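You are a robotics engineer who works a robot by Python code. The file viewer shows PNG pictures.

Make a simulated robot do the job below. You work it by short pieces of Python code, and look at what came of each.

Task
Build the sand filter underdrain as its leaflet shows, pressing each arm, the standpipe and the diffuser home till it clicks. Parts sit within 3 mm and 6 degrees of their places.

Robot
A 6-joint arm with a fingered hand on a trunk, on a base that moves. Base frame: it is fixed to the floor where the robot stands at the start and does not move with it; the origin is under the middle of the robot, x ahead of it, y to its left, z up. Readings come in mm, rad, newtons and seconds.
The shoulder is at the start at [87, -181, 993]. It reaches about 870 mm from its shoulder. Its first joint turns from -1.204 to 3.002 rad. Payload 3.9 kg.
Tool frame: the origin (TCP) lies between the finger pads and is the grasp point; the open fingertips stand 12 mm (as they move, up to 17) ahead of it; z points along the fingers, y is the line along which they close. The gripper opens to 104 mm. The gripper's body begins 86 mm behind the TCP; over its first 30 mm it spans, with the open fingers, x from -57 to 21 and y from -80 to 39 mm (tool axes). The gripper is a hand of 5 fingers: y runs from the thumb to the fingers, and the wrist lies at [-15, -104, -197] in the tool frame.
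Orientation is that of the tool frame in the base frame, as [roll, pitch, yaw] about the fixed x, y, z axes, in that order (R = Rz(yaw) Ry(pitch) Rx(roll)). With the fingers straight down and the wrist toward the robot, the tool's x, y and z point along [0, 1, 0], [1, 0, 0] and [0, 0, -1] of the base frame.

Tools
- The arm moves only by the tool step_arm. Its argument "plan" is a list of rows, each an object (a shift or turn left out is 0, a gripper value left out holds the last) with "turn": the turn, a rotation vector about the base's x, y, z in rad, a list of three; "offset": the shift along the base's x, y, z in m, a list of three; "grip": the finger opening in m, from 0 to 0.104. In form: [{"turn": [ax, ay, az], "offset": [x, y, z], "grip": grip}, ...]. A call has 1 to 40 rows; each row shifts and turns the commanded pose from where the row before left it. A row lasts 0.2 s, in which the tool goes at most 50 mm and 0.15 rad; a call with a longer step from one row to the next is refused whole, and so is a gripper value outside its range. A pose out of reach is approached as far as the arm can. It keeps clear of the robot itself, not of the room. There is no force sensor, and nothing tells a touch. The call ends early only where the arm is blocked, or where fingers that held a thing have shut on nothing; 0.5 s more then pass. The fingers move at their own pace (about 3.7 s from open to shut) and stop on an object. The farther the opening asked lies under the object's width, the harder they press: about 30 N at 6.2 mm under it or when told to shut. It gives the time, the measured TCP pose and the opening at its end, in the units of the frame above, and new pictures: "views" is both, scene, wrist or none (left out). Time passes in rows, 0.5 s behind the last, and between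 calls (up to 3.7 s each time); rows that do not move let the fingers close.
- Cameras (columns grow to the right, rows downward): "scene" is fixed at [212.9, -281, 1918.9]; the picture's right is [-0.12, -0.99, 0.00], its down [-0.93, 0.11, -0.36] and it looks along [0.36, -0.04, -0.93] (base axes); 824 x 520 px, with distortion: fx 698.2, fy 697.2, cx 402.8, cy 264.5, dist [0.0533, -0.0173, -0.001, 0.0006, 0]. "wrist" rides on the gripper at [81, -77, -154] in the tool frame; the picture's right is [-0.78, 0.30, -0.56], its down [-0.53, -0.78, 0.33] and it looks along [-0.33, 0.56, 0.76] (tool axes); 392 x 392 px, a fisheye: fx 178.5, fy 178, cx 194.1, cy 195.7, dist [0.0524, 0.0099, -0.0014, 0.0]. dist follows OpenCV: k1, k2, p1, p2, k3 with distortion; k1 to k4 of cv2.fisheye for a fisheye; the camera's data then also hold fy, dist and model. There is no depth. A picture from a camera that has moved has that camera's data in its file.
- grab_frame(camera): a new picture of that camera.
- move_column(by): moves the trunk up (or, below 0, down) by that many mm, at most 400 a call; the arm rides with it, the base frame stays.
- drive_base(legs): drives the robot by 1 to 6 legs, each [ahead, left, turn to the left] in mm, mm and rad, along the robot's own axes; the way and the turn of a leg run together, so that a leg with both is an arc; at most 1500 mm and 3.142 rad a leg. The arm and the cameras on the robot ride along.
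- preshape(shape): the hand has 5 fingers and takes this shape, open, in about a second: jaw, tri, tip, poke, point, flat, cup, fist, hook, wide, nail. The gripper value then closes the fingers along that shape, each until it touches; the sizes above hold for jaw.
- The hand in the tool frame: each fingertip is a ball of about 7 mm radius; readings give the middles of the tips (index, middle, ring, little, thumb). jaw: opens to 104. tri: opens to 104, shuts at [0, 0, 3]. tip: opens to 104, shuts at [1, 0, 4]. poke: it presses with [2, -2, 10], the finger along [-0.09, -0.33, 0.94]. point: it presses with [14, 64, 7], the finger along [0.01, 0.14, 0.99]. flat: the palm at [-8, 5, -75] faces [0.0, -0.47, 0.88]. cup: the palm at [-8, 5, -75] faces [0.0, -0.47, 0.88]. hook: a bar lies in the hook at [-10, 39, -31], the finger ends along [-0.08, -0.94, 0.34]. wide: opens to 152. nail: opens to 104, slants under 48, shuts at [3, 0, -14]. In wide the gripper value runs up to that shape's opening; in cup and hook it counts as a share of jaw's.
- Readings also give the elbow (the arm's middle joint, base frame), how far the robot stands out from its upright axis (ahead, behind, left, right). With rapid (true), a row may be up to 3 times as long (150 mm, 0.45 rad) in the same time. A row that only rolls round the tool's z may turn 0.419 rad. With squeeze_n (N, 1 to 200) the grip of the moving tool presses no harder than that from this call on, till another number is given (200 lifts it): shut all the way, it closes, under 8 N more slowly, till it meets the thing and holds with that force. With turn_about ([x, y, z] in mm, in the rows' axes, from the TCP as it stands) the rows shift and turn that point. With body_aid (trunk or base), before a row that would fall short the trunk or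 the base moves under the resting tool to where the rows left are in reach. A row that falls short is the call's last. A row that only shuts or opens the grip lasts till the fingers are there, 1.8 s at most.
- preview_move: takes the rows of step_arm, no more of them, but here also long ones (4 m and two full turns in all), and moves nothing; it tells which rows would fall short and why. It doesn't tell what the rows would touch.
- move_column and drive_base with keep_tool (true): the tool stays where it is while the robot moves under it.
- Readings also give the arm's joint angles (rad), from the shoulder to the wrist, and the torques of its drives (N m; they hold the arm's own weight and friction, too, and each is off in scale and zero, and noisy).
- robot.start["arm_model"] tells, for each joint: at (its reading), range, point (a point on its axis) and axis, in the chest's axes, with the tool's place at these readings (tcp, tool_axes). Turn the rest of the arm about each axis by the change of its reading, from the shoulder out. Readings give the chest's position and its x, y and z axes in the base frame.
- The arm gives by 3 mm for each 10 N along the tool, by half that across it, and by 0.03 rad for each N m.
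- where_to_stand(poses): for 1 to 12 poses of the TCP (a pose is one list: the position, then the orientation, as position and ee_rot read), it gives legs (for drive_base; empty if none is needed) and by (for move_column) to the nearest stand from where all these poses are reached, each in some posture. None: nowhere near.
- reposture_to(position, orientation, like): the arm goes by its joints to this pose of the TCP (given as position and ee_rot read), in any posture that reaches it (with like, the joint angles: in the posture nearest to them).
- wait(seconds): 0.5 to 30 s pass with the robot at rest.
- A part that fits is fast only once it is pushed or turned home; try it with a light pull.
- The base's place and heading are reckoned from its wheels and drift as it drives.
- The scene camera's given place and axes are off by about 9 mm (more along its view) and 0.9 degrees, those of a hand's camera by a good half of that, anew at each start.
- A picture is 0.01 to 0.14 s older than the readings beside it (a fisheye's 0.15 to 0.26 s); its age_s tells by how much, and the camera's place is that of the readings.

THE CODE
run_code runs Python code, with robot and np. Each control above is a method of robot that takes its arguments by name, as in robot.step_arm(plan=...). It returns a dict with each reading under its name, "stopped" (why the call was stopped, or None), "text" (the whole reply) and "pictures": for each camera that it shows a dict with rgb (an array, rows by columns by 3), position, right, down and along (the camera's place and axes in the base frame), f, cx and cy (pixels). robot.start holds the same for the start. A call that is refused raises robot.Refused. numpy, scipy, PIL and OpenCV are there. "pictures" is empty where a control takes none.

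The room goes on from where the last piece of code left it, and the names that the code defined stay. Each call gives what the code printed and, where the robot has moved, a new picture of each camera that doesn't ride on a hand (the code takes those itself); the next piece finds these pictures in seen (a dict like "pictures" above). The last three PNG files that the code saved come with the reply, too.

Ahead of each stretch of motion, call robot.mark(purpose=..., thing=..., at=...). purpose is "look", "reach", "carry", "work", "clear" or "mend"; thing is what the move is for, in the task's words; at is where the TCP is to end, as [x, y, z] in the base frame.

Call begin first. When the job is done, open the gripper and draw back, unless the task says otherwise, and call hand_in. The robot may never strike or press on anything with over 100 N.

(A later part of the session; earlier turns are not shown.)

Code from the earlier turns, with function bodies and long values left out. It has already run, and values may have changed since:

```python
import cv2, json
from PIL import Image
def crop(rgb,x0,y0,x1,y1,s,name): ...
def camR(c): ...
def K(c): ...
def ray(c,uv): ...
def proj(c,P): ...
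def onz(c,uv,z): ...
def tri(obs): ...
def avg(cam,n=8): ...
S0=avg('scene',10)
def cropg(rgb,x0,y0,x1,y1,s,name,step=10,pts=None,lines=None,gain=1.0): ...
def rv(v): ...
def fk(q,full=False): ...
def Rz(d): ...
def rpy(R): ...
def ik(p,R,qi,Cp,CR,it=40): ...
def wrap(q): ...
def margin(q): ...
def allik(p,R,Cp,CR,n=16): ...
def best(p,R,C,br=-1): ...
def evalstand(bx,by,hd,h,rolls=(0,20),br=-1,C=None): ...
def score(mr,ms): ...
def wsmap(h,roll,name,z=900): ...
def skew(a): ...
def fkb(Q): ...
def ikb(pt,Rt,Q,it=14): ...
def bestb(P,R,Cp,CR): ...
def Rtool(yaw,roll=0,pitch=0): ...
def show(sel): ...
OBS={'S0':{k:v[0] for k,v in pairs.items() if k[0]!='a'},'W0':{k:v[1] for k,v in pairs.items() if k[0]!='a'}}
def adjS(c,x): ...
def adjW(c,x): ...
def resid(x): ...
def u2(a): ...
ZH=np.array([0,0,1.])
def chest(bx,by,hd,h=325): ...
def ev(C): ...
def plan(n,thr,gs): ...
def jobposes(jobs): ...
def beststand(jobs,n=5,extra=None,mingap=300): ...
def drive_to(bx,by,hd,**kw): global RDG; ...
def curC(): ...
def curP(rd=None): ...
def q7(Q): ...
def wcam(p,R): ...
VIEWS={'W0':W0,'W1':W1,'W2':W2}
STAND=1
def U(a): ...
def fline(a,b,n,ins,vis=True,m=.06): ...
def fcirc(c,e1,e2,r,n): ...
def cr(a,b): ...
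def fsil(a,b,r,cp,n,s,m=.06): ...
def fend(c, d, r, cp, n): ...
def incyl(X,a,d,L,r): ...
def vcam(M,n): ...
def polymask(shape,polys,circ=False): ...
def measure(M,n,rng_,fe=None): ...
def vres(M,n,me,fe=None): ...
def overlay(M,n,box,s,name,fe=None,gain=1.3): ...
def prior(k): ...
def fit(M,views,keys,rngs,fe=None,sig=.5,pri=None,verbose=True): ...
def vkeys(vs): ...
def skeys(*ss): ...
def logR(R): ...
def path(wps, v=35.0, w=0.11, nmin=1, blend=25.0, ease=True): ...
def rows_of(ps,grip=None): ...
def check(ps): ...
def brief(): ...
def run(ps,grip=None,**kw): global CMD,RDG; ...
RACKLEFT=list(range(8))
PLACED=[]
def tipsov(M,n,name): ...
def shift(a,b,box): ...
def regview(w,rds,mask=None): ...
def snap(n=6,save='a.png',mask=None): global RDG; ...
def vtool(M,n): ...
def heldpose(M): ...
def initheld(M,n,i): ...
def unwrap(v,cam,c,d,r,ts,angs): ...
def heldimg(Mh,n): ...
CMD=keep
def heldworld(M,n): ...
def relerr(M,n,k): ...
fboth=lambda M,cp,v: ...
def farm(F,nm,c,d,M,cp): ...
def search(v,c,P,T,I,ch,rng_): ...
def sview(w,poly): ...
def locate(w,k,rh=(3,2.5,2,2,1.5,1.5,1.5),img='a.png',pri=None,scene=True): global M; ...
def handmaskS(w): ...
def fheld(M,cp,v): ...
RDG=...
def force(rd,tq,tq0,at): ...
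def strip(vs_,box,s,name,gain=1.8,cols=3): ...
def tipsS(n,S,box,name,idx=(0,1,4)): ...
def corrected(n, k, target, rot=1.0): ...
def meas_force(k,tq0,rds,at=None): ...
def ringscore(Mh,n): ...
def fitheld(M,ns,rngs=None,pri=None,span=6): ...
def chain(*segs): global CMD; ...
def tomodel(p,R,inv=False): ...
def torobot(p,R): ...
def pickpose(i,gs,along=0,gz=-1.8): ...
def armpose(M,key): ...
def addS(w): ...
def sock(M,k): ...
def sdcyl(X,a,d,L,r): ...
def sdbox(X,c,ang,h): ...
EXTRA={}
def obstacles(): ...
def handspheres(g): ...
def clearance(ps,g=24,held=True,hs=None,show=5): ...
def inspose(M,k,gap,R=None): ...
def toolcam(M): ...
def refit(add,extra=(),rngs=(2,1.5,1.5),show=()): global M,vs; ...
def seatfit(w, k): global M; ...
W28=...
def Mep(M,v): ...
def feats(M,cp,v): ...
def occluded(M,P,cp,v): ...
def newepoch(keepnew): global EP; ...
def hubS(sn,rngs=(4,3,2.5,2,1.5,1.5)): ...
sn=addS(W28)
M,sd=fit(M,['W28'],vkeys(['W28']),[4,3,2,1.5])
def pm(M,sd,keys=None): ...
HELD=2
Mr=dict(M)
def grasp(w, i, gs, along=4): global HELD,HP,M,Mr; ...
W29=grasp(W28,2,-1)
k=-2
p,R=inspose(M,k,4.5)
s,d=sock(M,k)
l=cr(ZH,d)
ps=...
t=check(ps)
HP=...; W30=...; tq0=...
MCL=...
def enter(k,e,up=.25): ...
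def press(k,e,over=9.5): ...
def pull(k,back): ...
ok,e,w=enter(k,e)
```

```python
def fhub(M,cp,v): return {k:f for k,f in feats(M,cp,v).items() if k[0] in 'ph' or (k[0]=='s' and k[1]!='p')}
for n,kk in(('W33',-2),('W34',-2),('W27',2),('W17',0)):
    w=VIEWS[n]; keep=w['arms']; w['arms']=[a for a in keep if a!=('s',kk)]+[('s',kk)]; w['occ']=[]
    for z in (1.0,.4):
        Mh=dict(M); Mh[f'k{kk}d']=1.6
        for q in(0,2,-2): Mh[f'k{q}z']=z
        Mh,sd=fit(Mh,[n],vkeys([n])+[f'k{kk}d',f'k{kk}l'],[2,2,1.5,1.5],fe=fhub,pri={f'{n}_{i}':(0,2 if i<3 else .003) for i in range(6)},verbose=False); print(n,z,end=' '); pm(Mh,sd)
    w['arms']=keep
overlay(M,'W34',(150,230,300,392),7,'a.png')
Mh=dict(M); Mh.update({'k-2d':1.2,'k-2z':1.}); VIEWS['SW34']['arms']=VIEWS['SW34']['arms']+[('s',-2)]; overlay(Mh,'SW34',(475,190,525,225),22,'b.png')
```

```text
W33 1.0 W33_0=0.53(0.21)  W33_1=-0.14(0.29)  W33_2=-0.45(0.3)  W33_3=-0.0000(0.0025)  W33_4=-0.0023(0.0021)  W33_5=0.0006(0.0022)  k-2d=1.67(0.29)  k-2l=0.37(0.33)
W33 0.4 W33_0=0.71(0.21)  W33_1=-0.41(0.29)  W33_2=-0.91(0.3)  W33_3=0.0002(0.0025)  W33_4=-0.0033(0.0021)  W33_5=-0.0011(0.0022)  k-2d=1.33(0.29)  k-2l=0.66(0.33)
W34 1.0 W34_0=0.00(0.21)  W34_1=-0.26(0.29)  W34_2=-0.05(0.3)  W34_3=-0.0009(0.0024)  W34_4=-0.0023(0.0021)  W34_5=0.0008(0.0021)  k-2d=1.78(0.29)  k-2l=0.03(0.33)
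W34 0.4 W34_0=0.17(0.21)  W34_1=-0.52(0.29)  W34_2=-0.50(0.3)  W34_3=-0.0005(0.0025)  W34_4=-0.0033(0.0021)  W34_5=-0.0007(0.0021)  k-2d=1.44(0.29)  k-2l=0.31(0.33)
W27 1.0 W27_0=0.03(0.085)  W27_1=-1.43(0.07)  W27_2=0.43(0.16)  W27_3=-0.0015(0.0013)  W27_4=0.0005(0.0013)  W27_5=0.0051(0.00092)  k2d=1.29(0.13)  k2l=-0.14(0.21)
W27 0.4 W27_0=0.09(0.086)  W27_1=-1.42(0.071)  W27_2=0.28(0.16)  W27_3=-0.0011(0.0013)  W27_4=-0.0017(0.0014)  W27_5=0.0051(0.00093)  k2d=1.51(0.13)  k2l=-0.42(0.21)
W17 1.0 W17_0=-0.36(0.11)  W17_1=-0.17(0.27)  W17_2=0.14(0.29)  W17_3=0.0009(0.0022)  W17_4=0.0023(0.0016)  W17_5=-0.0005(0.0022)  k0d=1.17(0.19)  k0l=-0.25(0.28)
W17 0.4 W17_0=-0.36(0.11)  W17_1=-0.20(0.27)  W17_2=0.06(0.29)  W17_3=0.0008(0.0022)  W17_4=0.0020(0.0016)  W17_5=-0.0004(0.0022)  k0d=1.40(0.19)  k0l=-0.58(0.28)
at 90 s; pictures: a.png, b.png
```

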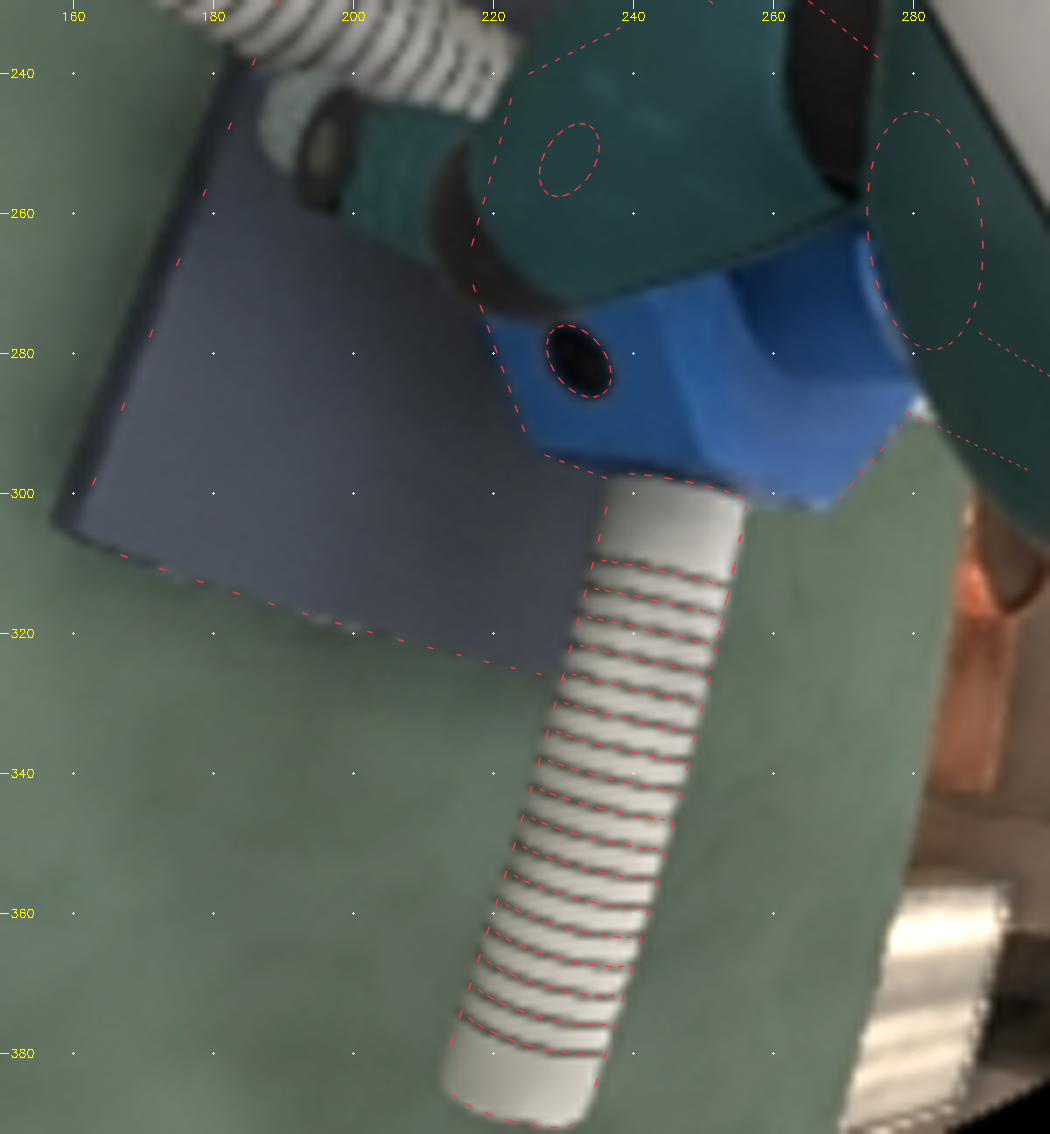

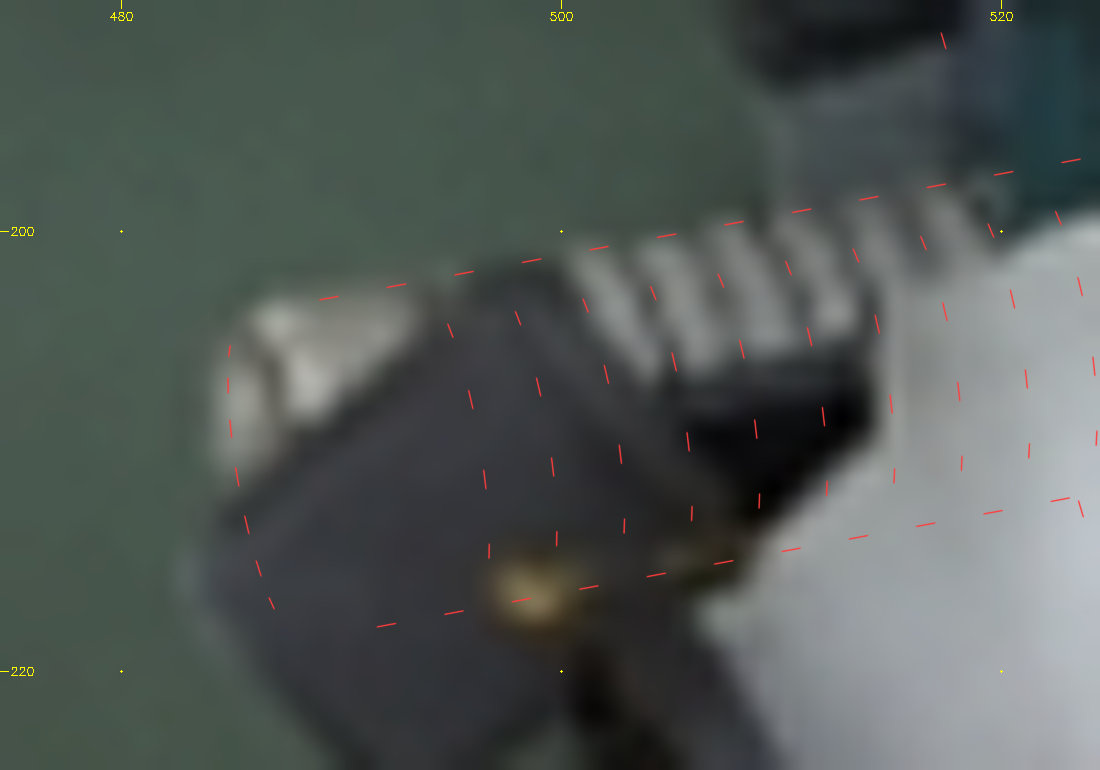

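```python
PLACED.append(-2); M.update({'k-2d':1.5,'k-2z':.6,'k-2l':0,'k2z':.6})
H=np.array([M['hx'],M['hy'],917.]); A0=5.6; RACK=[armpose(M,('r',i))[0] for i in range(8)]
def jobposes(jobs):
    P=[];R=[]
    for kind,i,g in jobs:
        gg=90 if g=='A' else -90
        for dz,rad in ((0,88),(0,120),(45,110)):
            if kind=='p': P.append(RACK[i-1]+[4,0,dz-2]); R.append(Rtool(A0+gg))
            else: P.append(H-rad*u2(A0+45*i)+[0,0,dz-2]); R.append(Rtool(A0+45*i+gg))
    return np.array(P),np.array(R)
o=beststand([('p',1,'A'),('s',4,'A'),('p',2,'A'),('s',-3,'A')])
o=beststand([('p',1,'A'),('s',4,'A'),('p',2,'A'),('s',-3,'A'),('p',4,'A'),('s',-1,'A')])
o=beststand([('p',4,'A'),('s',-1,'A'),('p',6,'B'),('s',1,'B'),('p',5,'B')])
o=beststand([('p',6,'B'),('s',1,'B'),('p',5,'B'),('s',3,'B')],mingap=270)
keep=CMD
for gap,dz in((-14,0),(4,0),(10,0),(10,30),(-14,30),(-14,45)):
    p,R=inspose(M,4,gap); CMD=[p+ZH*dz,R]; print(gap,dz,CMD[0].round()); clearance([tuple(CMD)],show=1)
CMD=keep
```

```text
[(np.float64(0.258), 65, -400, 50), (np.float64(0.247), 89, -325, 45), (np.float64(0.227), 63, -375, 50), (np.float64(0.223), 91, -350, 45), (np.float64(0.196), 93, -375, 45)]
[0.27 0.27 0.31 0.31 0.25 0.27 0.38 0.38 0.38 0.48 0.55 0.43]
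[(np.float64(-0.249), 151, -350, 20), (np.float64(-0.272), 144, -275, 15), (np.float64(-0.287), 146, -300, 15), (np.float64(-0.297), 149, -325, 15), (np.float64(-1.0), 174, -600, 50)]
[-0.21 -0.21 -0.25  0.37  0.28  0.32 -0.18 -0.18 -0.22  0.57  0.55  0.47 -0.05 -0.05 -0.09  0.43  0.42  0.14]
[(np.float64(0.167), -13, -200, 25), (np.float64(0.165), 13, -150, 20), (np.float64(0.163), -15, -175, 25), (np.float64(0.159), 15, -175, 20), (np.float64(0.148), -43, -200, 30)]
[0.48 0.48 0.37 0.47 0.39 0.31 0.28 0.28 0.17 0.52 0.44 0.35 0.24 0.24 0.18]
[(np.float64(-0.231), 123, -375, 20), (np.float64(-0.262), 153, -375, 20), (np.float64(-0.289), 149, -325, 15), (np.float64(-0.3), 155, -400, 20), (np.float64(-0.304), 151, -350, 15)]
[-0.13 -0.13 -0.17  0.57  0.6   0.5  -0.24 -0.24 -0.21  0.67  0.36  0.64]
-14 0 [ 793. -612.  915.]
  part-hub:  [-17]
  part-neck:  [10]
  hand-neck:  [18]
  hand-hub:  [19]
4 0 [ 811. -610.  915.]
  part-hub:  [1]
  hand-shelf:  [17]
  part-neck:  [25]
  hand-hub:  [28]
10 0 [ 817. -610.  915.]
  part-hub:  [7]
  hand-shelf:  [11]
  part-neck:  [30]
  hand-table:  [32]
10 30 [ 817. -610.  945.]
  hand-shelf:  [1]
  part-hub:  [10]
  part-neck:  [28]
-14 30 [ 793. -612.  945.]
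  part-hub:  [0]
  hand-shelf:  [1]
  part-neck:  [4]
  hand-hub:  [33]
-14 45 [ 793. -612.  960.]
  hand-shelf:  [-14]
  part-neck:  [4]
  part-hub:  [13]
  hand-hub:  [37]
at 90 s; pictures: none, as the robot has not moved
```

```python
print(tri([(vcam(M,n),np.array(OBS[n]['shelf'])) for n in('S0','W0','W1')]+[(vcam(M,'W2'),np.array([164.5,128.5]))]))
c0=tri([(vcam(M,n),np.array(OBS[n]['shelf'])) for n in('S0','W0','W1')])[0]
L=c0+np.linspace(0,560,40)[:,None]*u2(5.7-90); L2=c0+np.linspace(0,200,20)[:,None]*u2(5.7)
ims=[]
for n in('W0','W1','W30','W22'):
    cropg(VIEWS[n]['rgb'],150,0,392,230,3,'tmp_s.bmp',step=20,lines=[proj(vcam(M,n),L),proj(vcam(M,n),L2)],gain=1.3); ims.append(np.array(Image.open('tmp_s.bmp')))
Image.fromarray(np.vstack([np.hstack(ims[:2]),np.hstack(ims[2:])])).save('a.png')
cropg(S0['rgb'],350,0,700,80,4,'b.png',gain=1.5,lines=[proj(vcam(M,'S0'),L)])
S=W34['S']; Image.fromarray(cv2.resize((S['rgb']*(.6+.4*S['mask'][...,None]))[120:330,440:680].astype(np.uint8),None,fx=4,fy=4)).save('c.png')
```

```text
(array([ 838.018, -328.673, 1130.722]), [array([ 0.5, -0.4]), array([0.1, 0.6]), array([0.1, 0. ]), array([-0.3, -0.6])])
Traceback (most recent call last):
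  File "code76", line 10, in <module>
    S=W34['S']; Image.fromarray(cv2.resize((S['rgb']*(.6+.4*S['mask'][...,None]))[120:330,440:680].astype(np.uint8),None,fx=4,fy=4)).save('c.png')
      ^^^
NameError: name 'W34' is not defined
at 90 s; pictures: a.png, b.png
```

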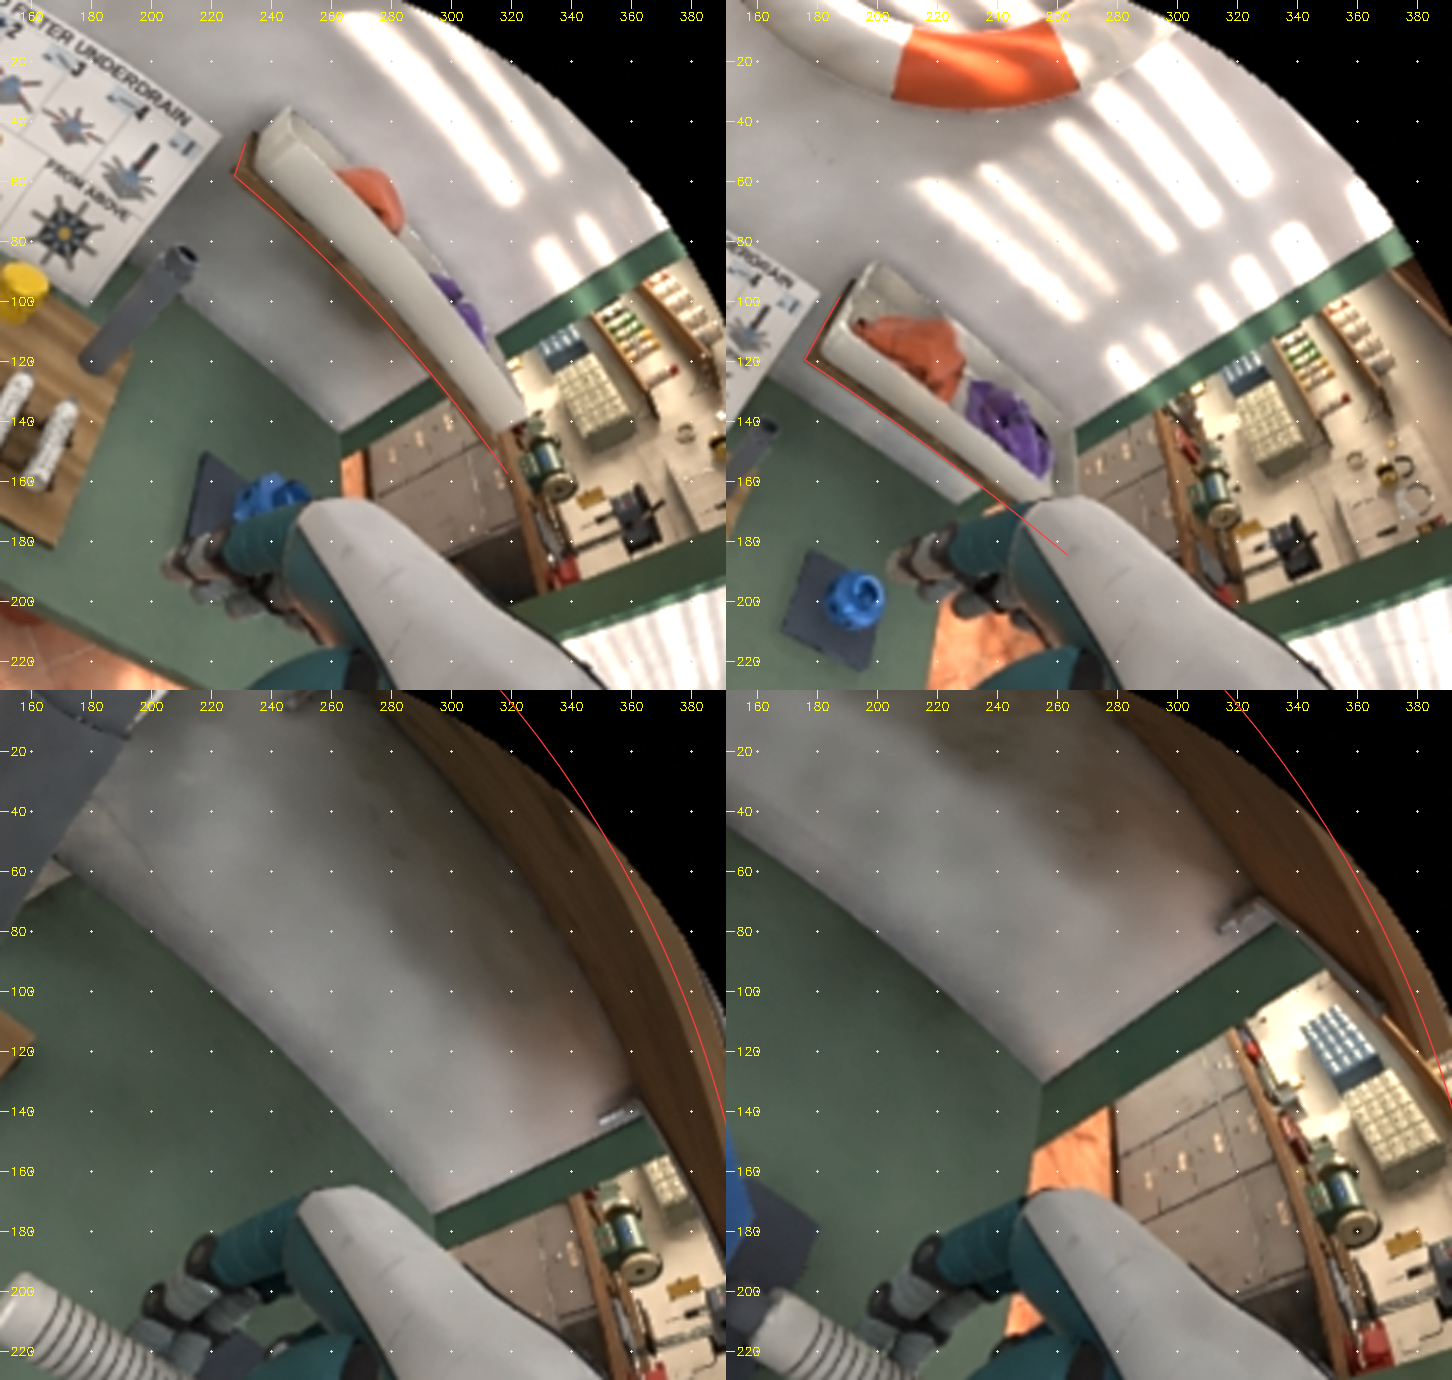

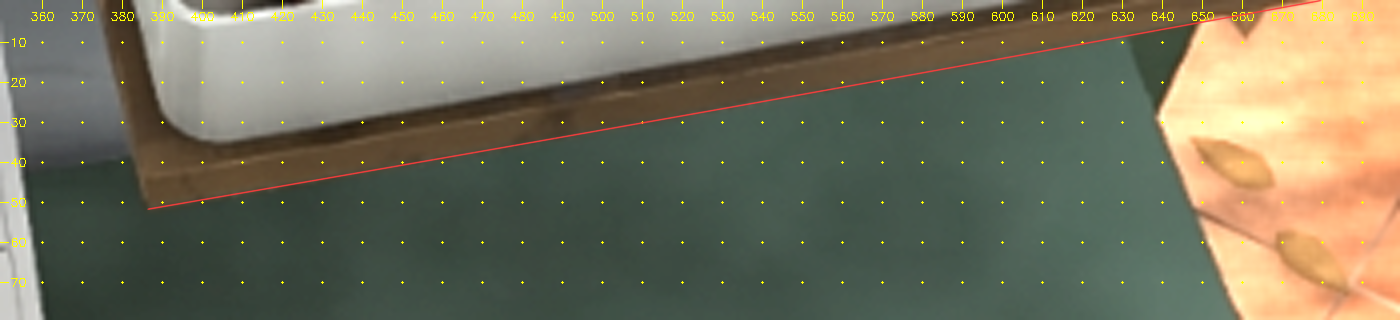

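```python
EXTRA['shelf']=lambda X:sdbox(X,np.array([838,-328.7,1200.])+130*u2(5.7)+280*u2(-84.3),5.7,np.array([130,280,69.5]))
def armclear(ps,C=None):
    C=C or curC(); m,Q=bestb(np.array([p for p,R in ps]),np.array([R for p,R in ps]),*C); _,_,pts,axs=fkb(Q); pts=pts@C[1].T+C[0]; axs=axs@C[1].T
    f1=pts[:,3]+axs[:,3]*206; t=np.linspace(0,1,7)[None,:,None]; X=[];r=[]
    for a,b,rr in((pts[:,4]-axs[:,4]*15,pts[:,4]+axs[:,4]*15,42),(pts[:,4],f1,42),(f1,pts[:,3],35),(pts[:,3],pts[:,2],55),(pts[:,2],pts[:,1],60)):
        X.append(a[:,None]+(b-a)[:,None]*t); r+=[rr]*7
    X=np.concatenate(X,1); X=np.array([[tomodel(x,np.eye(3))[0] for x in row] for row in X])
    for k,f in obstacles().items():
        D=(f(X)-np.array(r)).min(1)
        if D.min()<50: print('  links-'+k,np.minimum(D,99).round().astype(int))
    return m
def basemove(b0,b1,p,R):
    Q=Rz(b1[2]-b0[2]); return Q@(p-[b0[0],b0[1],0])+[b1[0],b1[1],0],Q@R
def curB(): x,y,h=RDG['robot x, y, heading']; return (x,y,np.degrees(h))
B2=(76,-372,48); P,R=jobposes([('p',1,'A'),('s',4,'A'),('p',2,'A'),('s',-3,'A')]); print(bestb(P,R,*chest(*B2))[0].round(2))
pg,Rg=pickpose(1,-1,along=6); pa_,Ra_=basemove(B2,curB(),pg+ZH*48,Rg)
s,d=sock(M,-2); keep=CMD; CMD=[CMD[0]+d*4.5,CMD[1]]; up=CMD[0]+ZH*32
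ps=chain(([(up,CMD[1])],dict(v=16,ease=False)),([(up+[-25,25,6],CMD[1]),([600,-400,950],Rtool(28)),(pa_,Ra_)],dict(v=46,blend=25)))
print(np.array([a for a,b in ps]).round()); clearance(ps,40,held=False); print(armclear(ps).round(2))
CMD=[pa_,Ra_]; b0=np.array(curB()); sw=[basemove(b0,b0+(np.array(B2)-b0)*f,pa_,Ra_) for f in np.linspace(0,1,8)]; print(np.array([a for a,b in sw]).round()); clearance(sw,40,held=False); CMD=keep
```

```text
[0.29 0.29 0.28 0.31 0.35 0.26 0.36 0.36 0.36 0.43 0.56 0.37]
[[ 688. -526.  931.]
 [ 688. -526.  947.]
 [ 673. -510.  950.]
 [ 651. -482.  952.]
 [ 634. -454.  952.]
 [ 617. -427.  951.]
 [ 603. -400.  950.]
 [ 604. -372.  947.]
 [ 608. -344.  945.]
 [ 613. -316.  942.]
 [ 617. -288.  940.]
 [ 621. -260.  937.]
 [ 625. -232.  935.]
 [ 627. -218.  933.]]
  hand-s-2:  [ 5 10 11 10 12 26 56 82 99 99 99 99 99 99]
  hand-neck:  [19 27 39 57 85 99 99 99 99 99 99 99 99 99]
  hand-r5:  [99 99 99 99 99 99 99 99 73 49 31 25 24 21]
  hand-r4:  [99 99 99 99 99 99 99 99 99 95 68 44 26 21]
  hand-hub:  [24 35 40 60 82 99 99 99 99 99 99 99 99 99]
  hand-table:  [37 53 65 68 68 68 67 64 62 59 57 54 52 50]
[0.84 0.79 0.75 0.71 0.68 0.65 0.62 0.6  0.56 0.51 0.46 0.42 0.38 0.36]
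[[ 627. -218.  933.]
 [ 627. -187.  933.]
 [ 624. -157.  933.]
 [ 618. -128.  933.]
 [ 609. -100.  933.]
 [ 597.  -73.  933.]
 [ 583.  -47.  933.]
 [ 567.  -23.  933.]]
  hand-r1:  [99 99 97 70 46 28 21 22]
  hand-r5:  [21 23 37 60 80 99 99 99]
  hand-r3:  [52 30 21 23 21 24 38 59]
  hand-r4:  [21 22 21 23 38 61 79 99]
  hand-r0:  [99 99 99 99 95 70 48 30]
at 90 s; pictures: none, as the robot has not moved
```

```python
robot.mark(purpose='clear',thing='arm',at=(CMD[0]+ZH*35).round().tolist())
run([(CMD[0]+d*4.5,CMD[1])]*2,grip=[None,38]); up=CMD[0]+ZH*32
ps=chain(([(up,CMD[1])],dict(v=16,ease=False)),([(up+[-20,20,12],CMD[1]),([605,-400,952],Rtool(28)),(pa_,Ra_)],dict(v=46,w=.13,blend=25)))
robot.mark(purpose='reach',thing='arm',at=pg.round().tolist())
run(ps)
def drive(B):
    global CMD,STAND
    b0=curB(); pb,Rb=curP(); r=drive_to(*B); print(r['stopped'],curB()); CMD=list(basemove(b0,curB(),*CMD)); brief()
    for i in range(3): M[f'st{STAND+1}_{i}']=M.get(f'st{STAND}_{i}',0.)
    STAND+=1
def relocal(w,rngs=(10,8,6,4,3,2.5,2,1.5,1.5)):
    global M
    M,sd=fit(M,[w['name']],skeys(STAND),rngs,pri={f'st{STAND}_{i}':(None,10 if i<2 else .02) for i in range(3)}); pm(M,sd)
    M,sd=fit(M,[w['name']],skeys(STAND)+vkeys([w['name']]),[2,1.5,1.5],pri={f'st{STAND}_{i}':(None,10 if i<2 else .02) for i in range(3)}); pm(M,sd)
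drive(B2)
W35=snap(save=None); relocal(W35); overlay(M,'W35',(20,100,290,392),4,'a.png')
sn=addS(W35); hubS(sn)
```

```text
t=91.0 stop=None p=[ 687.4 -526.2  915.1] dp=[-0.4 -0.4  0.3] dr=[1. 2. 5.] g=38.8 q=[0.349, 0.469, 0.0, 1.405, 0.323, -1.134, 0.188] tq=[13.17, 7.7, 0.0, 6.84, -0.86, 0.78, 0.03] chest=[2.9, -309.3, 1339.9]
t=95.0 stop=None p=[ 625.5 -220.5  934.2] dp=[-1.7 -3.   0.8] dr=[ 3.  5. -2.] g=38.8 q=[0.602, -0.033, 0.0, 1.314, 0.433, -1.456, -0.766] tq=[16.63, -0.58, -0.25, 7.31, -0.04, 0.62, 0.05] chest=[2.9, -307.4, 1340.9]
None (75.3, -370.7, np.float64(47.72738433439757))
t=96.6 stop=None p=[569.2 -26.5 934. ] dp=[ 1.3 -2.   0.6] dr=[ 0.  5. -4.] g=38.8 q=[0.604, -0.038, 0.0, 1.312, 0.426, -1.456, -0.764] tq=[16.32, -1.09, 0.06, 7.31, -0.21, 0.5, 0.03] chest=[58.3, -393.3, 1341.6]
view W35 [569.6 -27.4 935.5] dp [ 1.7 -2.9  2.1] dr [ 1.  5. -3.] g 38.8 tq [17.33, -0.81, 0.14, 6.96, -0.1, 0.64, -0.01]
{'W35': (741, 0.09)}
st2_0=-0.44(0.12)  st2_1=5.52(0.052)  st2_2=0.0084(0.00034)
{'W35': (742, 0.1)}
st2_0=-0.34(0.86)  st2_1=5.53(0.48)  st2_2=0.0084(0.0018)  W35_0=0.00(0.45)  W35_1=0.00(0.45)  W35_2=-0.00(0.12)  W35_3=-0.0002(0.0011)  W35_4=0.0020(0.00086)  W35_5=0.0000(0.0017)
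{'SW35': (437, 0.17)}
hub by scene [0.07, 0.0, -0.04]
at 97 s; pictures: scene, a.png
```

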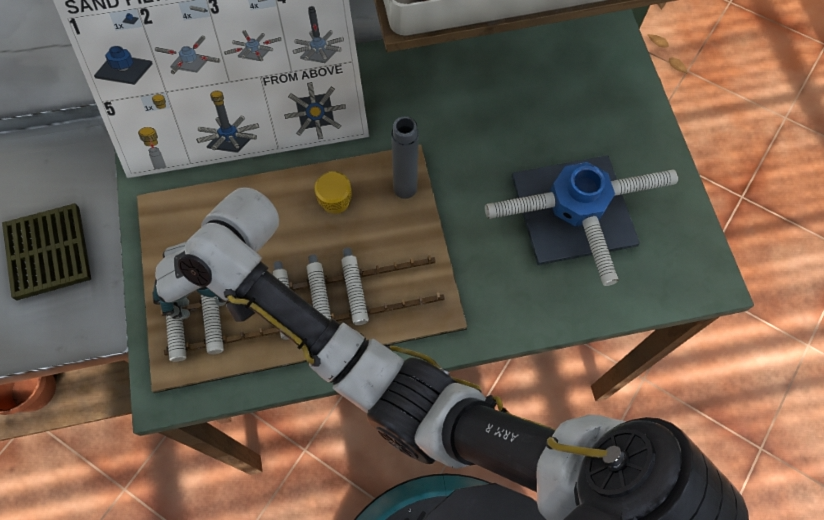

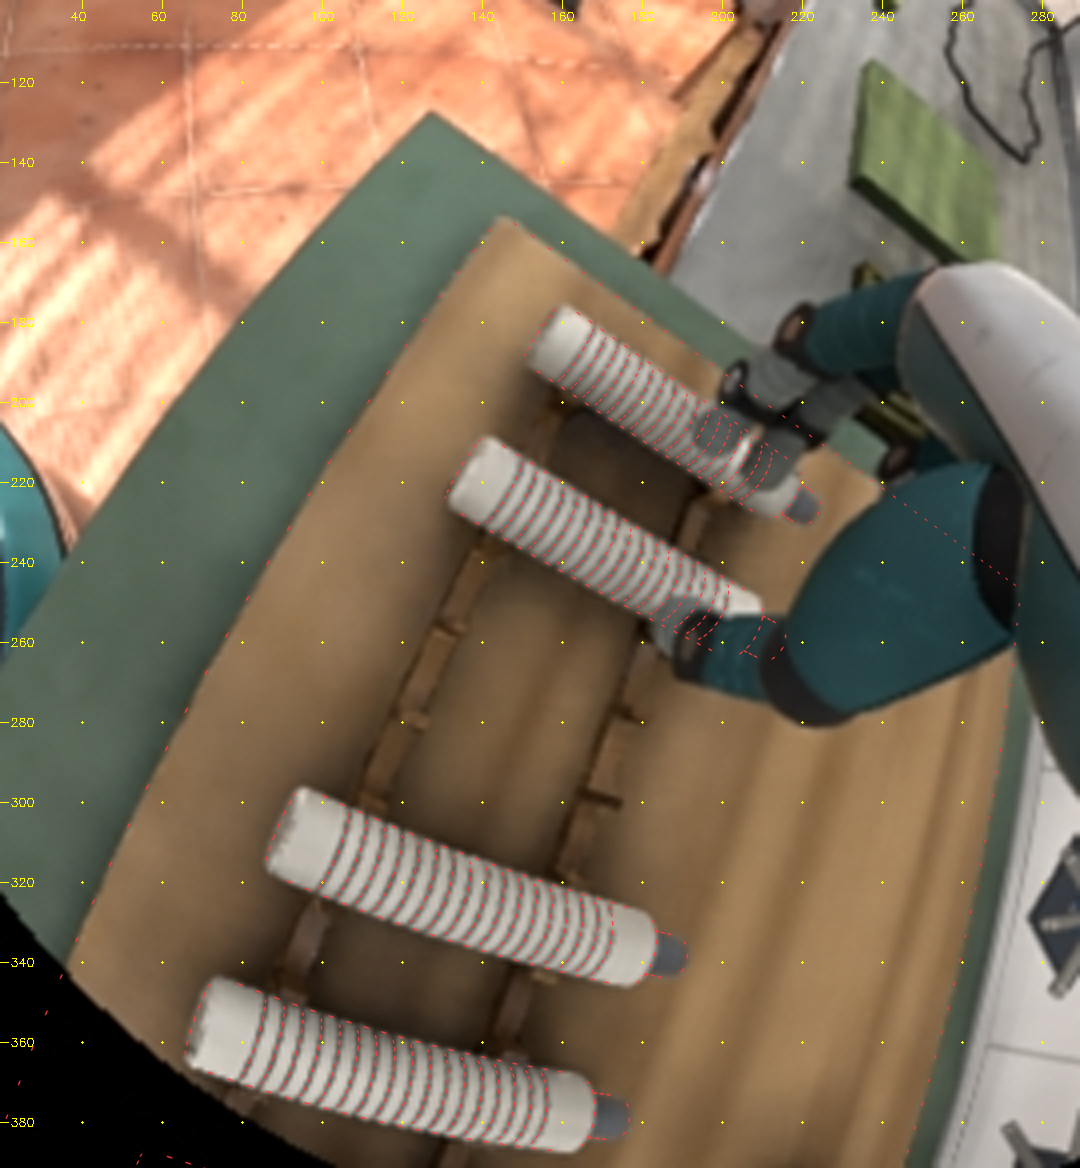

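```python
def seatsS(sn):
    Mh=dict(M); ks=[k for t,k in VIEWS[sn]['arms'] if t=='s']
    for k in ks: Mh[f'k{k}z']=.6; Mh[f'k{k}d']=1.4; Mh[f'k{k}l']=0
    Mh,sd=fit(Mh,[sn],['hx','hy','ha']+[f'k{k}d' for k in ks],[2,1.5,1.5,1.5],fe=fhub,sig=.25); pm(Mh,sd); return Mh
seatsS(sn)
def grasp(w,i,gs,along=4):
    global M,HELD,HP,Mr
    HELD=i; pg,Rg=pickpose(i,gs,along,gz=-2.2); pg=pg-Rg[:,1]*.3; pv,Rv=torobot(*vtool(M,w['name'])); print('tracking error',(pv-w['cmd'][0]).round(1))
    pc=pg-.7*(pv-w['cmd'][0])
    robot.mark(purpose='reach',thing='arm',at=pg.round().tolist())
    z0=CMD[0][2]-pc[2]; run([(pc+ZH*z0*f,Rg) for f in (.7,.35,.1,0)])
    w=snap(save=None); n=w['name']; M,sd=fit(M,[n],vkeys([n]),[4,3,2,1.5],verbose=False); pv,Rv=torobot(*vtool(M,n)); er=pv-pg; print('error at grasp',er.round(1))
    er-=Rg[:,0]*(er@Rg[:,0])
    if np.linalg.norm(er)>.9: run([(pc-er,Rg)]*2,grip=[34,0])
    else: run([(pc,Rg)],grip=0)
    RACKLEFT.remove(i)
    w=snap(mask=MCL,save=None); w['onrack']=True; n=w['name']; print(RDG['fingertips'])
    w['occ']=[armpose(M,('r',i))]; M,sd=fit(M,[n],vkeys([n]),[4,3,2,1.5],verbose=False); initheld(M,n,i); Mr=dict(M)
    HP={'gz':(M['gz'],.5),'gdz':(M['gdz'],.6)}; locate(w,None,pri=HP); HP={'gz':(M['gz'],.5),'gdz':(M['gdz']*.5,.5)}; return w
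wg=grasp(W35,1,-1,along=6)
```

```text
{'SW35': (437, 0.19)}
hx=697.27(0.04)  hy=-621.80(0.047)  ha=5.41(0.025)  k0d=1.25(0.063)  k2d=0.93(0.19)  k-2d=1.71(0.066)
tracking error [ 1.7 -2.9  2.1]
t=98.4 stop=None p=[572.1 -28.2 886.8] dp=[ 2.5 -1.7  3.3] dr=[3. 4. 2.] g=38.8 q=[0.59, -0.024, 0.0, 1.18, 0.454, -1.325, -0.833] tq=[16.88, -0.59, 0.39, 7.06, -0.23, 0.66, -0.03] chest=[56.5, -393.4, 1341.9]
view W36 [571.7 -28.5 886.6] dp [ 2.  -1.9  3.1] dr [2. 5. 1.] g 38.8 tq [16.82, -1.41, 0.17, 7.25, -0.13, 0.55, 0.06]
error at grasp [ 2.5 -1.8  1.5]
t=100.8 stop=None p=[571.9 -26.3 883.2] dp=[ 2.4 -1.8  1.1] dr=[ 2.  6. -0.] g=15.7 q=[0.595, -0.028, 0.0, 1.161, 0.452, -1.312, -0.836] tq=[17.19, -0.87, 0.1, 7.37, -0.05, 0.58, -0.02] chest=[56.4, -393.5, 1341.8]
view W37 [571.6 -26.4 883.3] dp [ 2.2 -1.9  1.2] dr [1. 6. 1.] g 15.7 tq [17.14, -1.45, 0.12, 7.3, -0.06, 0.64, -0.02]
[[8.5, 15.1, 4.3], [-8.9, 15.6, 2.7], [-24.9, -8.1, -63.4], [-36.5, -6.1, -68.9], [0.2, -17.0, 3.1]]
rack pose in hand [np.float64(8.38), np.float64(-0.15), np.float64(-3.1), np.float64(0.02), np.float64(-0.53)]
{'W37': (378, 0.13)}
W37_0=1.50(0.057)  W37_1=-1.46(0.059)  W37_2=0.73(0.11)  W37_3=-0.0019(0.0011)  W37_4=0.0029(0.00091)  W37_5=-0.0011(0.00059)
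starts [(151, 3.4), (151, 3.4), (209, 8.3), (210, 8.3), (210, 8.3), (132, 13.3), (132, 13.3)]
{'W37': (99, 0.08), 'SW37': (66, 0.12)}
gx=8.28(0.12)  gy=-0.58(0.13)  gz=-3.80(0.21)  gdy=0.77(0.24)  gdz=-0.90(0.25)
   tip [-61.7    0.29  -4.82]
at 101 s; pictures: scene, a.png
```

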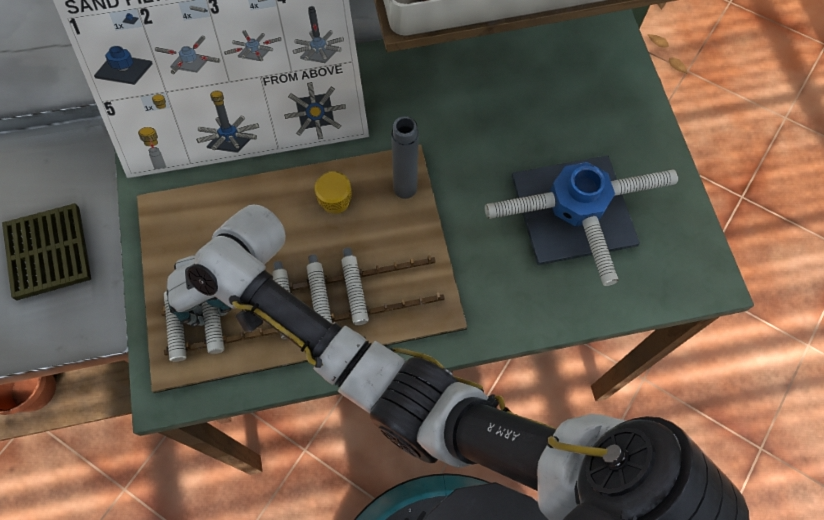

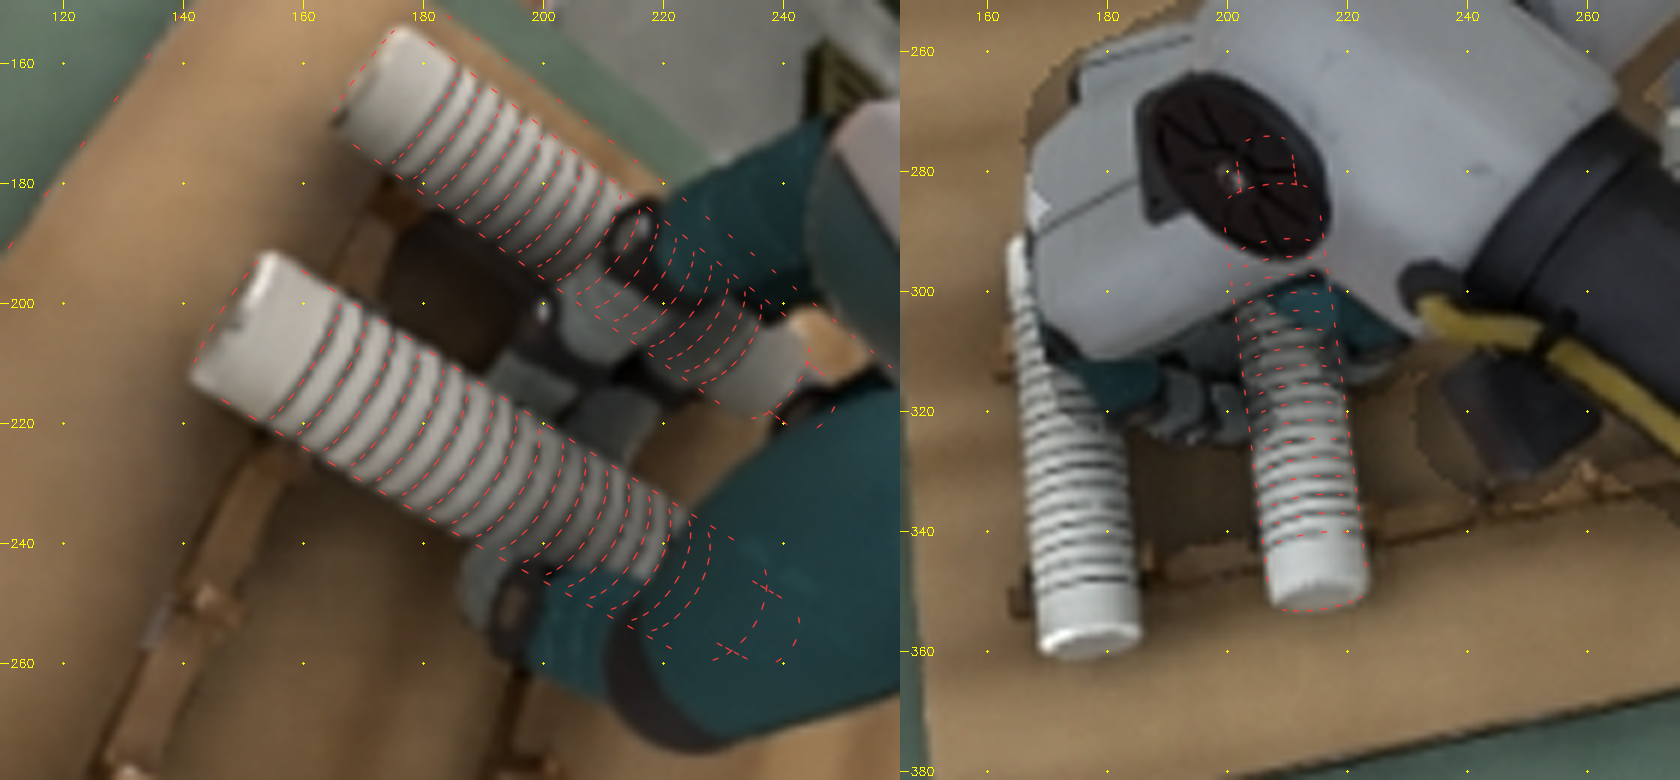

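```python
def restand(ns):
    global M
    M,sd=fit(M,ns,skeys(STAND)+vkeys(ns),[2,1.5,1.5],pri={f'st{STAND}_{i}':(None,10 if i<2 else .02) for i in range(3)},verbose=False); pm(M,sd,skeys(STAND))
def rebase(ns):
    global CMD
    dp=np.mean([curP(VIEWS[n]['rd'])[0]-VIEWS[n]['cmd'][0] for n in ns],0); dr=np.mean([logR(curP(VIEWS[n]['rd'])[1]@VIEWS[n]['cmd'][1].T) for n in ns],0); print('rebase',dp,dr); CMD=[CMD[0]+dp,rv(dr)@CMD[1]]
restand(['W36','W37']); rebase(['W35','W36','W37'])
k=4; p,R=inspose(M,k,5); s,d=sock(M,k); l=cr(ZH,d)
ps=chain(([(CMD[0]+[0,0,24],CMD[1])],dict(v=12,ease=False)),
 ([(CMD[0]+[0,-5,48],CMD[1]),torobot([610,-330,948],Rtool(35)),torobot([690,-485,958],Rtool(-22)),torobot([745,-515,950],Rtool(-45)),torobot([790,-550,920],Rtool(-62)),(p-d*7-l*12,R),(p-d*5,R)],dict(v=45,w=.14,blend=15)),([(p,R)],dict(v=5.1,ease=False)))
print(np.array([a for a,b in ps]).round()); clearance(ps); armclear(ps); t=check(ps+[(p+d*27,R)])
```

```text
st2_0=0.86(0.62)  st2_1=3.78(0.33)  st2_2=0.0074(0.0013)
rebase [ 1.955 -2.229  2.139] [ 0.001  0.005 -0.   ]
[[ 571.  -27.  896.]
 [ 571.  -27.  908.]
 [ 572.  -33.  927.]
 [ 576.  -68.  934.]
 [ 581. -107.  936.]
 [ 586. -146.  938.]
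 [ 591. -185.  940.]
 [ 596. -224.  942.]
 [ 601. -262.  944.]
 [ 606. -301.  946.]
 [ 612. -337.  948.]
 [ 623. -358.  950.]
 [ 633. -380.  951.]
 [ 644. -401.  952.]
 [ 655. -422.  954.]
 [ 666. -444.  955.]
 [ 677. -465.  956.]
 [ 688. -486.  958.]
 [ 705. -498.  956.]
 [ 724. -508.  953.]
 [ 743. -519.  949.]
 [ 763. -535.  937.]
 [ 783. -551.  923.]
 [ 794. -567.  918.]
 [ 802. -584.  916.]
 [ 810. -601.  914.]
 [ 811. -616.  913.]
 [ 806. -617.  913.]]
  part-hub:  [99 99 99 99 99 99 99 99 99 99 99 99 99 99 99 81 62 45 34 26 20  9  8  7  7  7  7  2]
  hand-table:  [ 5 17 31 46 52 54 56 58 60 62 64 66 67 68 70 71 73 74 73 70 66 54 40 35 33 31 30 30]
  part-table:  [ 9 21 35 50 55 57 59 61 63 65 67 69 70 72 73 74 76 77 76 73 70 57 44 39 37 35 34 34]
  hand-r0:  [11 16 25 46 80 99 99 99 99 99 99 99 99 99 99 99 99 99 99 99 99 99 99 99 99 99 99 99]
  hand-s-2:  [99 99 99 99 99 99 99 99 99 99 99 98 81 59 36 18 15 17 14 15 23 35 48 60 66 71 78 79]
  part-s-2:  [99 99 99 99 99 99 99 99 99 99 90 67 47 32 25 21 19 19 18 17 18 18 20 28 36 45 54 56]
  hand-hub:  [99 99 99 99 99 99 99 99 99 99 99 99 99 99 99 99 87 70 58 51 47 43 32 28 26 26 26 23]
  hand-shelf:  [99 99 99 99 99 99 99 99 99 99 99 99 99 99 99 99 99 99 99 99 79 47 27 23 24 25 24 25]
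  links-shelf [99 99 99 99 99 99 99 99 99 99 99 99 99 99 99 99 99 99 99 99 99 99 83 62 44 27 24 29]
  links-pipe [99 99 99 99 99 99 99 99 99 99 99 99 99 99 99 99 99 99 99 99 99 79 50 38 36 43 56 57]
margins [0.38 0.38 0.39 0.43 0.48 0.55 0.59 0.55 0.48 0.42 0.39 0.39 0.4  0.41 0.38 0.29 0.17 0.07 0.3  0.42 0.38 0.37 0.39 0.4  0.4  0.42 0.37 0.43 0.32]
would fall short: row 17 (row 17: the arm can't take that pose from this posture; short by 12.0 mm and 0.052 rad; another posture of the arm reaches the last pose; with body_aid the robot looks for a place from which the rows are in reach)
fingertips at the last pose, as now bent (base frame): [[788.0, -632.0, 908.0], [770.0, -635.0, 910.0], [752.0, -613.0, 977.0], [741.0, -615.0, 983.0], [777.0, -601.0, 910.0]]
at 101 s; pictures: scene
```

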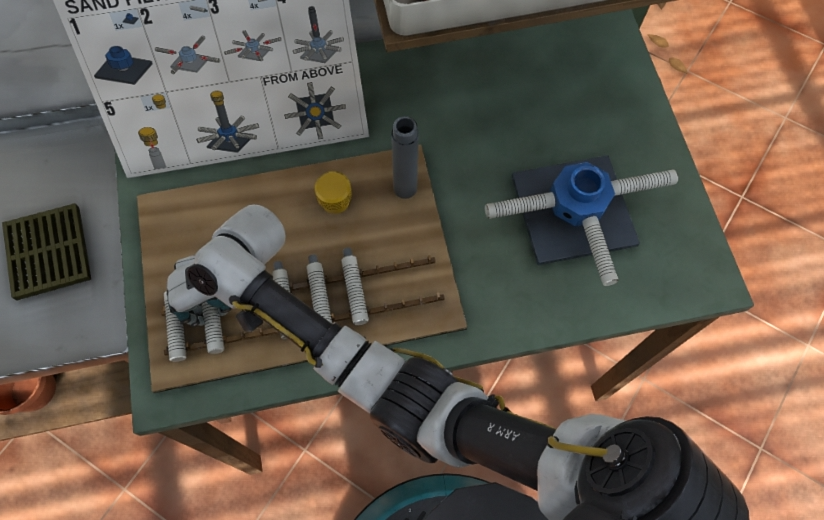

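```python
ps=chain(([(CMD[0]+[0,0,24],CMD[1])],dict(v=12,ease=False)),
 ([(CMD[0]+[0,-5,48],CMD[1]),torobot([630,-320,942],Rtool(25)),torobot([700,-460,953],Rtool(-24)),torobot([750,-510,948],Rtool(-47)),torobot([792,-550,920],Rtool(-63)),(p-d*8-l*12,R),(p-d*5,R)],dict(v=45,w=.14,blend=15)),([(p,R)],dict(v=5.1,ease=False)))
clearance(ps,show=7); armclear(ps); t=check(ps+[(p+d*27,R)]); print(bestb(np.array([a for a,b in ps]),np.array([b for a,b in ps]),*curC())[1][10:].round(2))
```

```text
part-hub:  [99 99 99 99 99 99 99 99 99 99 99 99 99 99 99 99 89 69 53 39 28 15 11  9  8  8  7  2]
  hand-table:  [ 5 17 31 46 51 52 53 54 55 56 57 58 59 61 63 65 66 68 69 67 65 56 42 35 33 31 30 30]
  part-table:  [ 9 21 35 49 54 55 56 57 58 59 60 61 63 64 66 68 70 71 72 70 69 59 45 39 37 35 34 34]
  hand-r0:  [11 16 25 44 72 99 99 99 99 99 99 99 99 99 99 99 99 99 99 99 99 99 99 99 99 99 99 99]
  hand-s-2:  [99 99 99 99 99 99 99 99 99 99 99 99 99 82 65 42 23 19 13 14 24 36 49 61 66 72 79 79]
  part-s-2:  [99 99 99 99 99 99 99 99 99 99 99 98 73 50 31 20 14 14 15 15 18 19 21 29 37 45 54 56]
  hand-shelf:  [99 99 99 99 99 99 99 99 99 99 99 99 99 99 99 99 99 99 99 99 77 46 26 22 23 25 24 25]
  hand-hub:  [99 99 99 99 99 99 99 99 99 99 99 99 99 99 99 99 99 90 77 66 56 47 35 29 27 26 26 23]
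  hand-r3:  [49 54 61 49 29 23 24 27 45 73 99 99 99 99 99 99 99 99 99 99 99 99 99 99 99 99 99 99]
  hand-r4:  [99 99 99 90 68 45 27 25 26 33 55 84 99 99 99 99 99 99 99 99 99 99 99 99 99 99 99 99]
  links-shelf [99 99 99 99 99 99 99 99 99 99 99 99 99 99 99 99 99 99 99 99 99 99 83 61 43 26 24 29]
  links-pipe [99 99 99 99 99 99 99 99 99 99 99 99 99 99 99 99 99 99 99 99 99 75 48 36 35 42 56 57]
margins [0.38 0.38 0.39 0.42 0.46 0.51 0.56 0.62 0.6  0.55 0.51 0.48 0.48 0.49 0.51 0.53 0.53 0.49 0.44 0.4  0.36 0.36 0.39 0.4  0.4  0.41 0.37 0.43 0.32]
every row is in reach
fingertips at the last pose, as now bent (base frame): [[788.0, -633.0, 909.0], [770.0, -635.0, 910.0], [752.0, -614.0, 977.0], [741.0, -616.0, 983.0], [777.0, -602.0, 911.0]]
[[-0.03  0.44  2.    0.21 -1.33  0.43]
 [-0.11  0.53  2.03  0.18 -1.33  0.62]
 [-0.14  0.59  2.03  0.16 -1.34  0.78]
 [-0.17  0.65  2.02  0.14 -1.37  0.94]
 [-0.19  0.71  2.    0.14 -1.4   1.09]
 [-0.2   0.77  1.98  0.15 -1.44  1.23]
 [-0.21  0.82  1.95  0.17 -1.48  1.36]
 [-0.22  0.87  1.92  0.21 -1.52  1.49]
 [-0.18  0.89  1.85  0.22 -1.56  1.56]
 [-0.11  0.87  1.76  0.22 -1.61  1.61]
 [-0.04  0.85  1.65  0.21 -1.64  1.65]
 [ 0.06  0.81  1.49  0.17 -1.65  1.67]
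 [ 0.18  0.77  1.29  0.12 -1.62  1.68]
 [ 0.28  0.75  1.12  0.08 -1.61  1.73]
 [ 0.37  0.75  0.96  0.05 -1.6   1.78]
 [ 0.5   0.74  0.76  0.01 -1.57  1.83]
 [ 0.5   0.75  0.72  0.02 -1.55  1.84]
 [ 0.46  0.76  0.78  0.05 -1.58  1.86]]
at 101 s; pictures: scene
```

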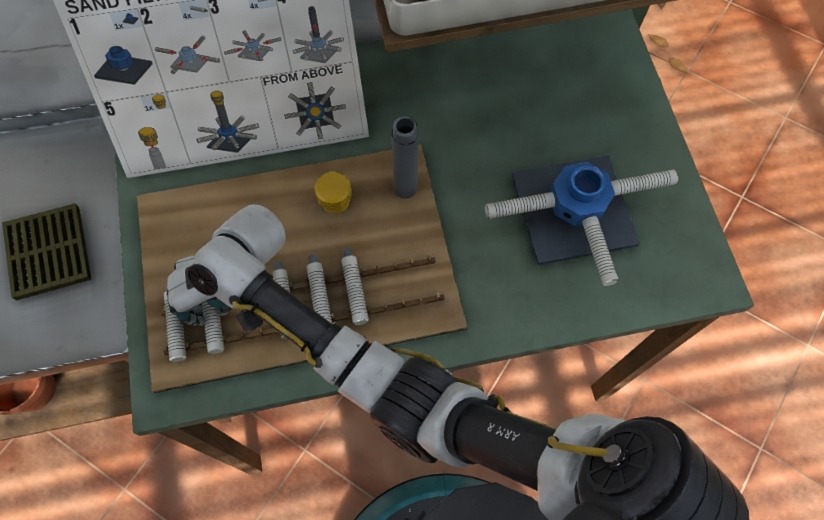

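```python
robot.mark(purpose='carry',thing='arm',at=p.round().tolist())
r1=run(ps); w=snap(mask=MCL,save='b.png'); print(RDG['fingertips']); tq0=np.mean([r1['joint torques'],RDG['joint torques']],0)
e=locate(w,k,pri=HP); print(shift(wg,w,(160,205,190,228)),shift(wg,w,(196,224,218,240)))
```

```text
t=108.0 stop=None p=[ 804.4 -617.   915.6] dp=[-1.8 -0.5  2.4] dr=[ 5. -0. -6.] g=15.6 q=[0.407, 0.782, 0.0, 0.871, 0.091, -1.632, 1.883] tq=[9.92, 13.95, 0.09, 5.0, -1.23, -0.17, 0.02] chest=[58.4, -396.3, 1341.0]
view W38 [ 804.6 -617.3  914.8] dp [-1.6 -0.8  1.6] dr [ 4.  0. -5.] g 15.6 tq [10.89, 13.53, 0.31, 4.82, -1.31, -0.12, 0.01]
[[9.3, 13.7, 4.5], [-8.3, 16.3, 2.9], [-25.7, -5.0, -65.9], [-37.5, -5.9, -70.9], [0.2, -17.0, 3.1]]
{'W38': (215, 0.12)}
W38_0=-0.08(0.28)  W38_1=0.15(0.19)  W38_2=-1.14(0.3)  W38_3=-0.0006(0.0017)  W38_4=-0.0010(0.0019)  W38_5=0.0003(0.0017)
starts [(85, 4.3), (85, 4.5), (82, 5.0), (155, 8.9), (155, 8.9), (81, 13.8), (80, 13.8)]
{'W38': (97, 0.1), 'SW38': (15, 0.6)}
gx=8.89(0.18)  gy=-1.10(0.14)  gz=-4.22(0.26)  gdy=2.53(0.19)  gdz=-0.17(0.33)
   tip [-61.04   1.76  -4.41]
tip rel socket (in,left,up) [-3.92  1.67  0.02] axis deg (left,up) [ 1.33 -0.75]
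[-0.027  0.061] [-1.142 -1.796]
at 109 s; pictures: scene, b.png, a.png
```

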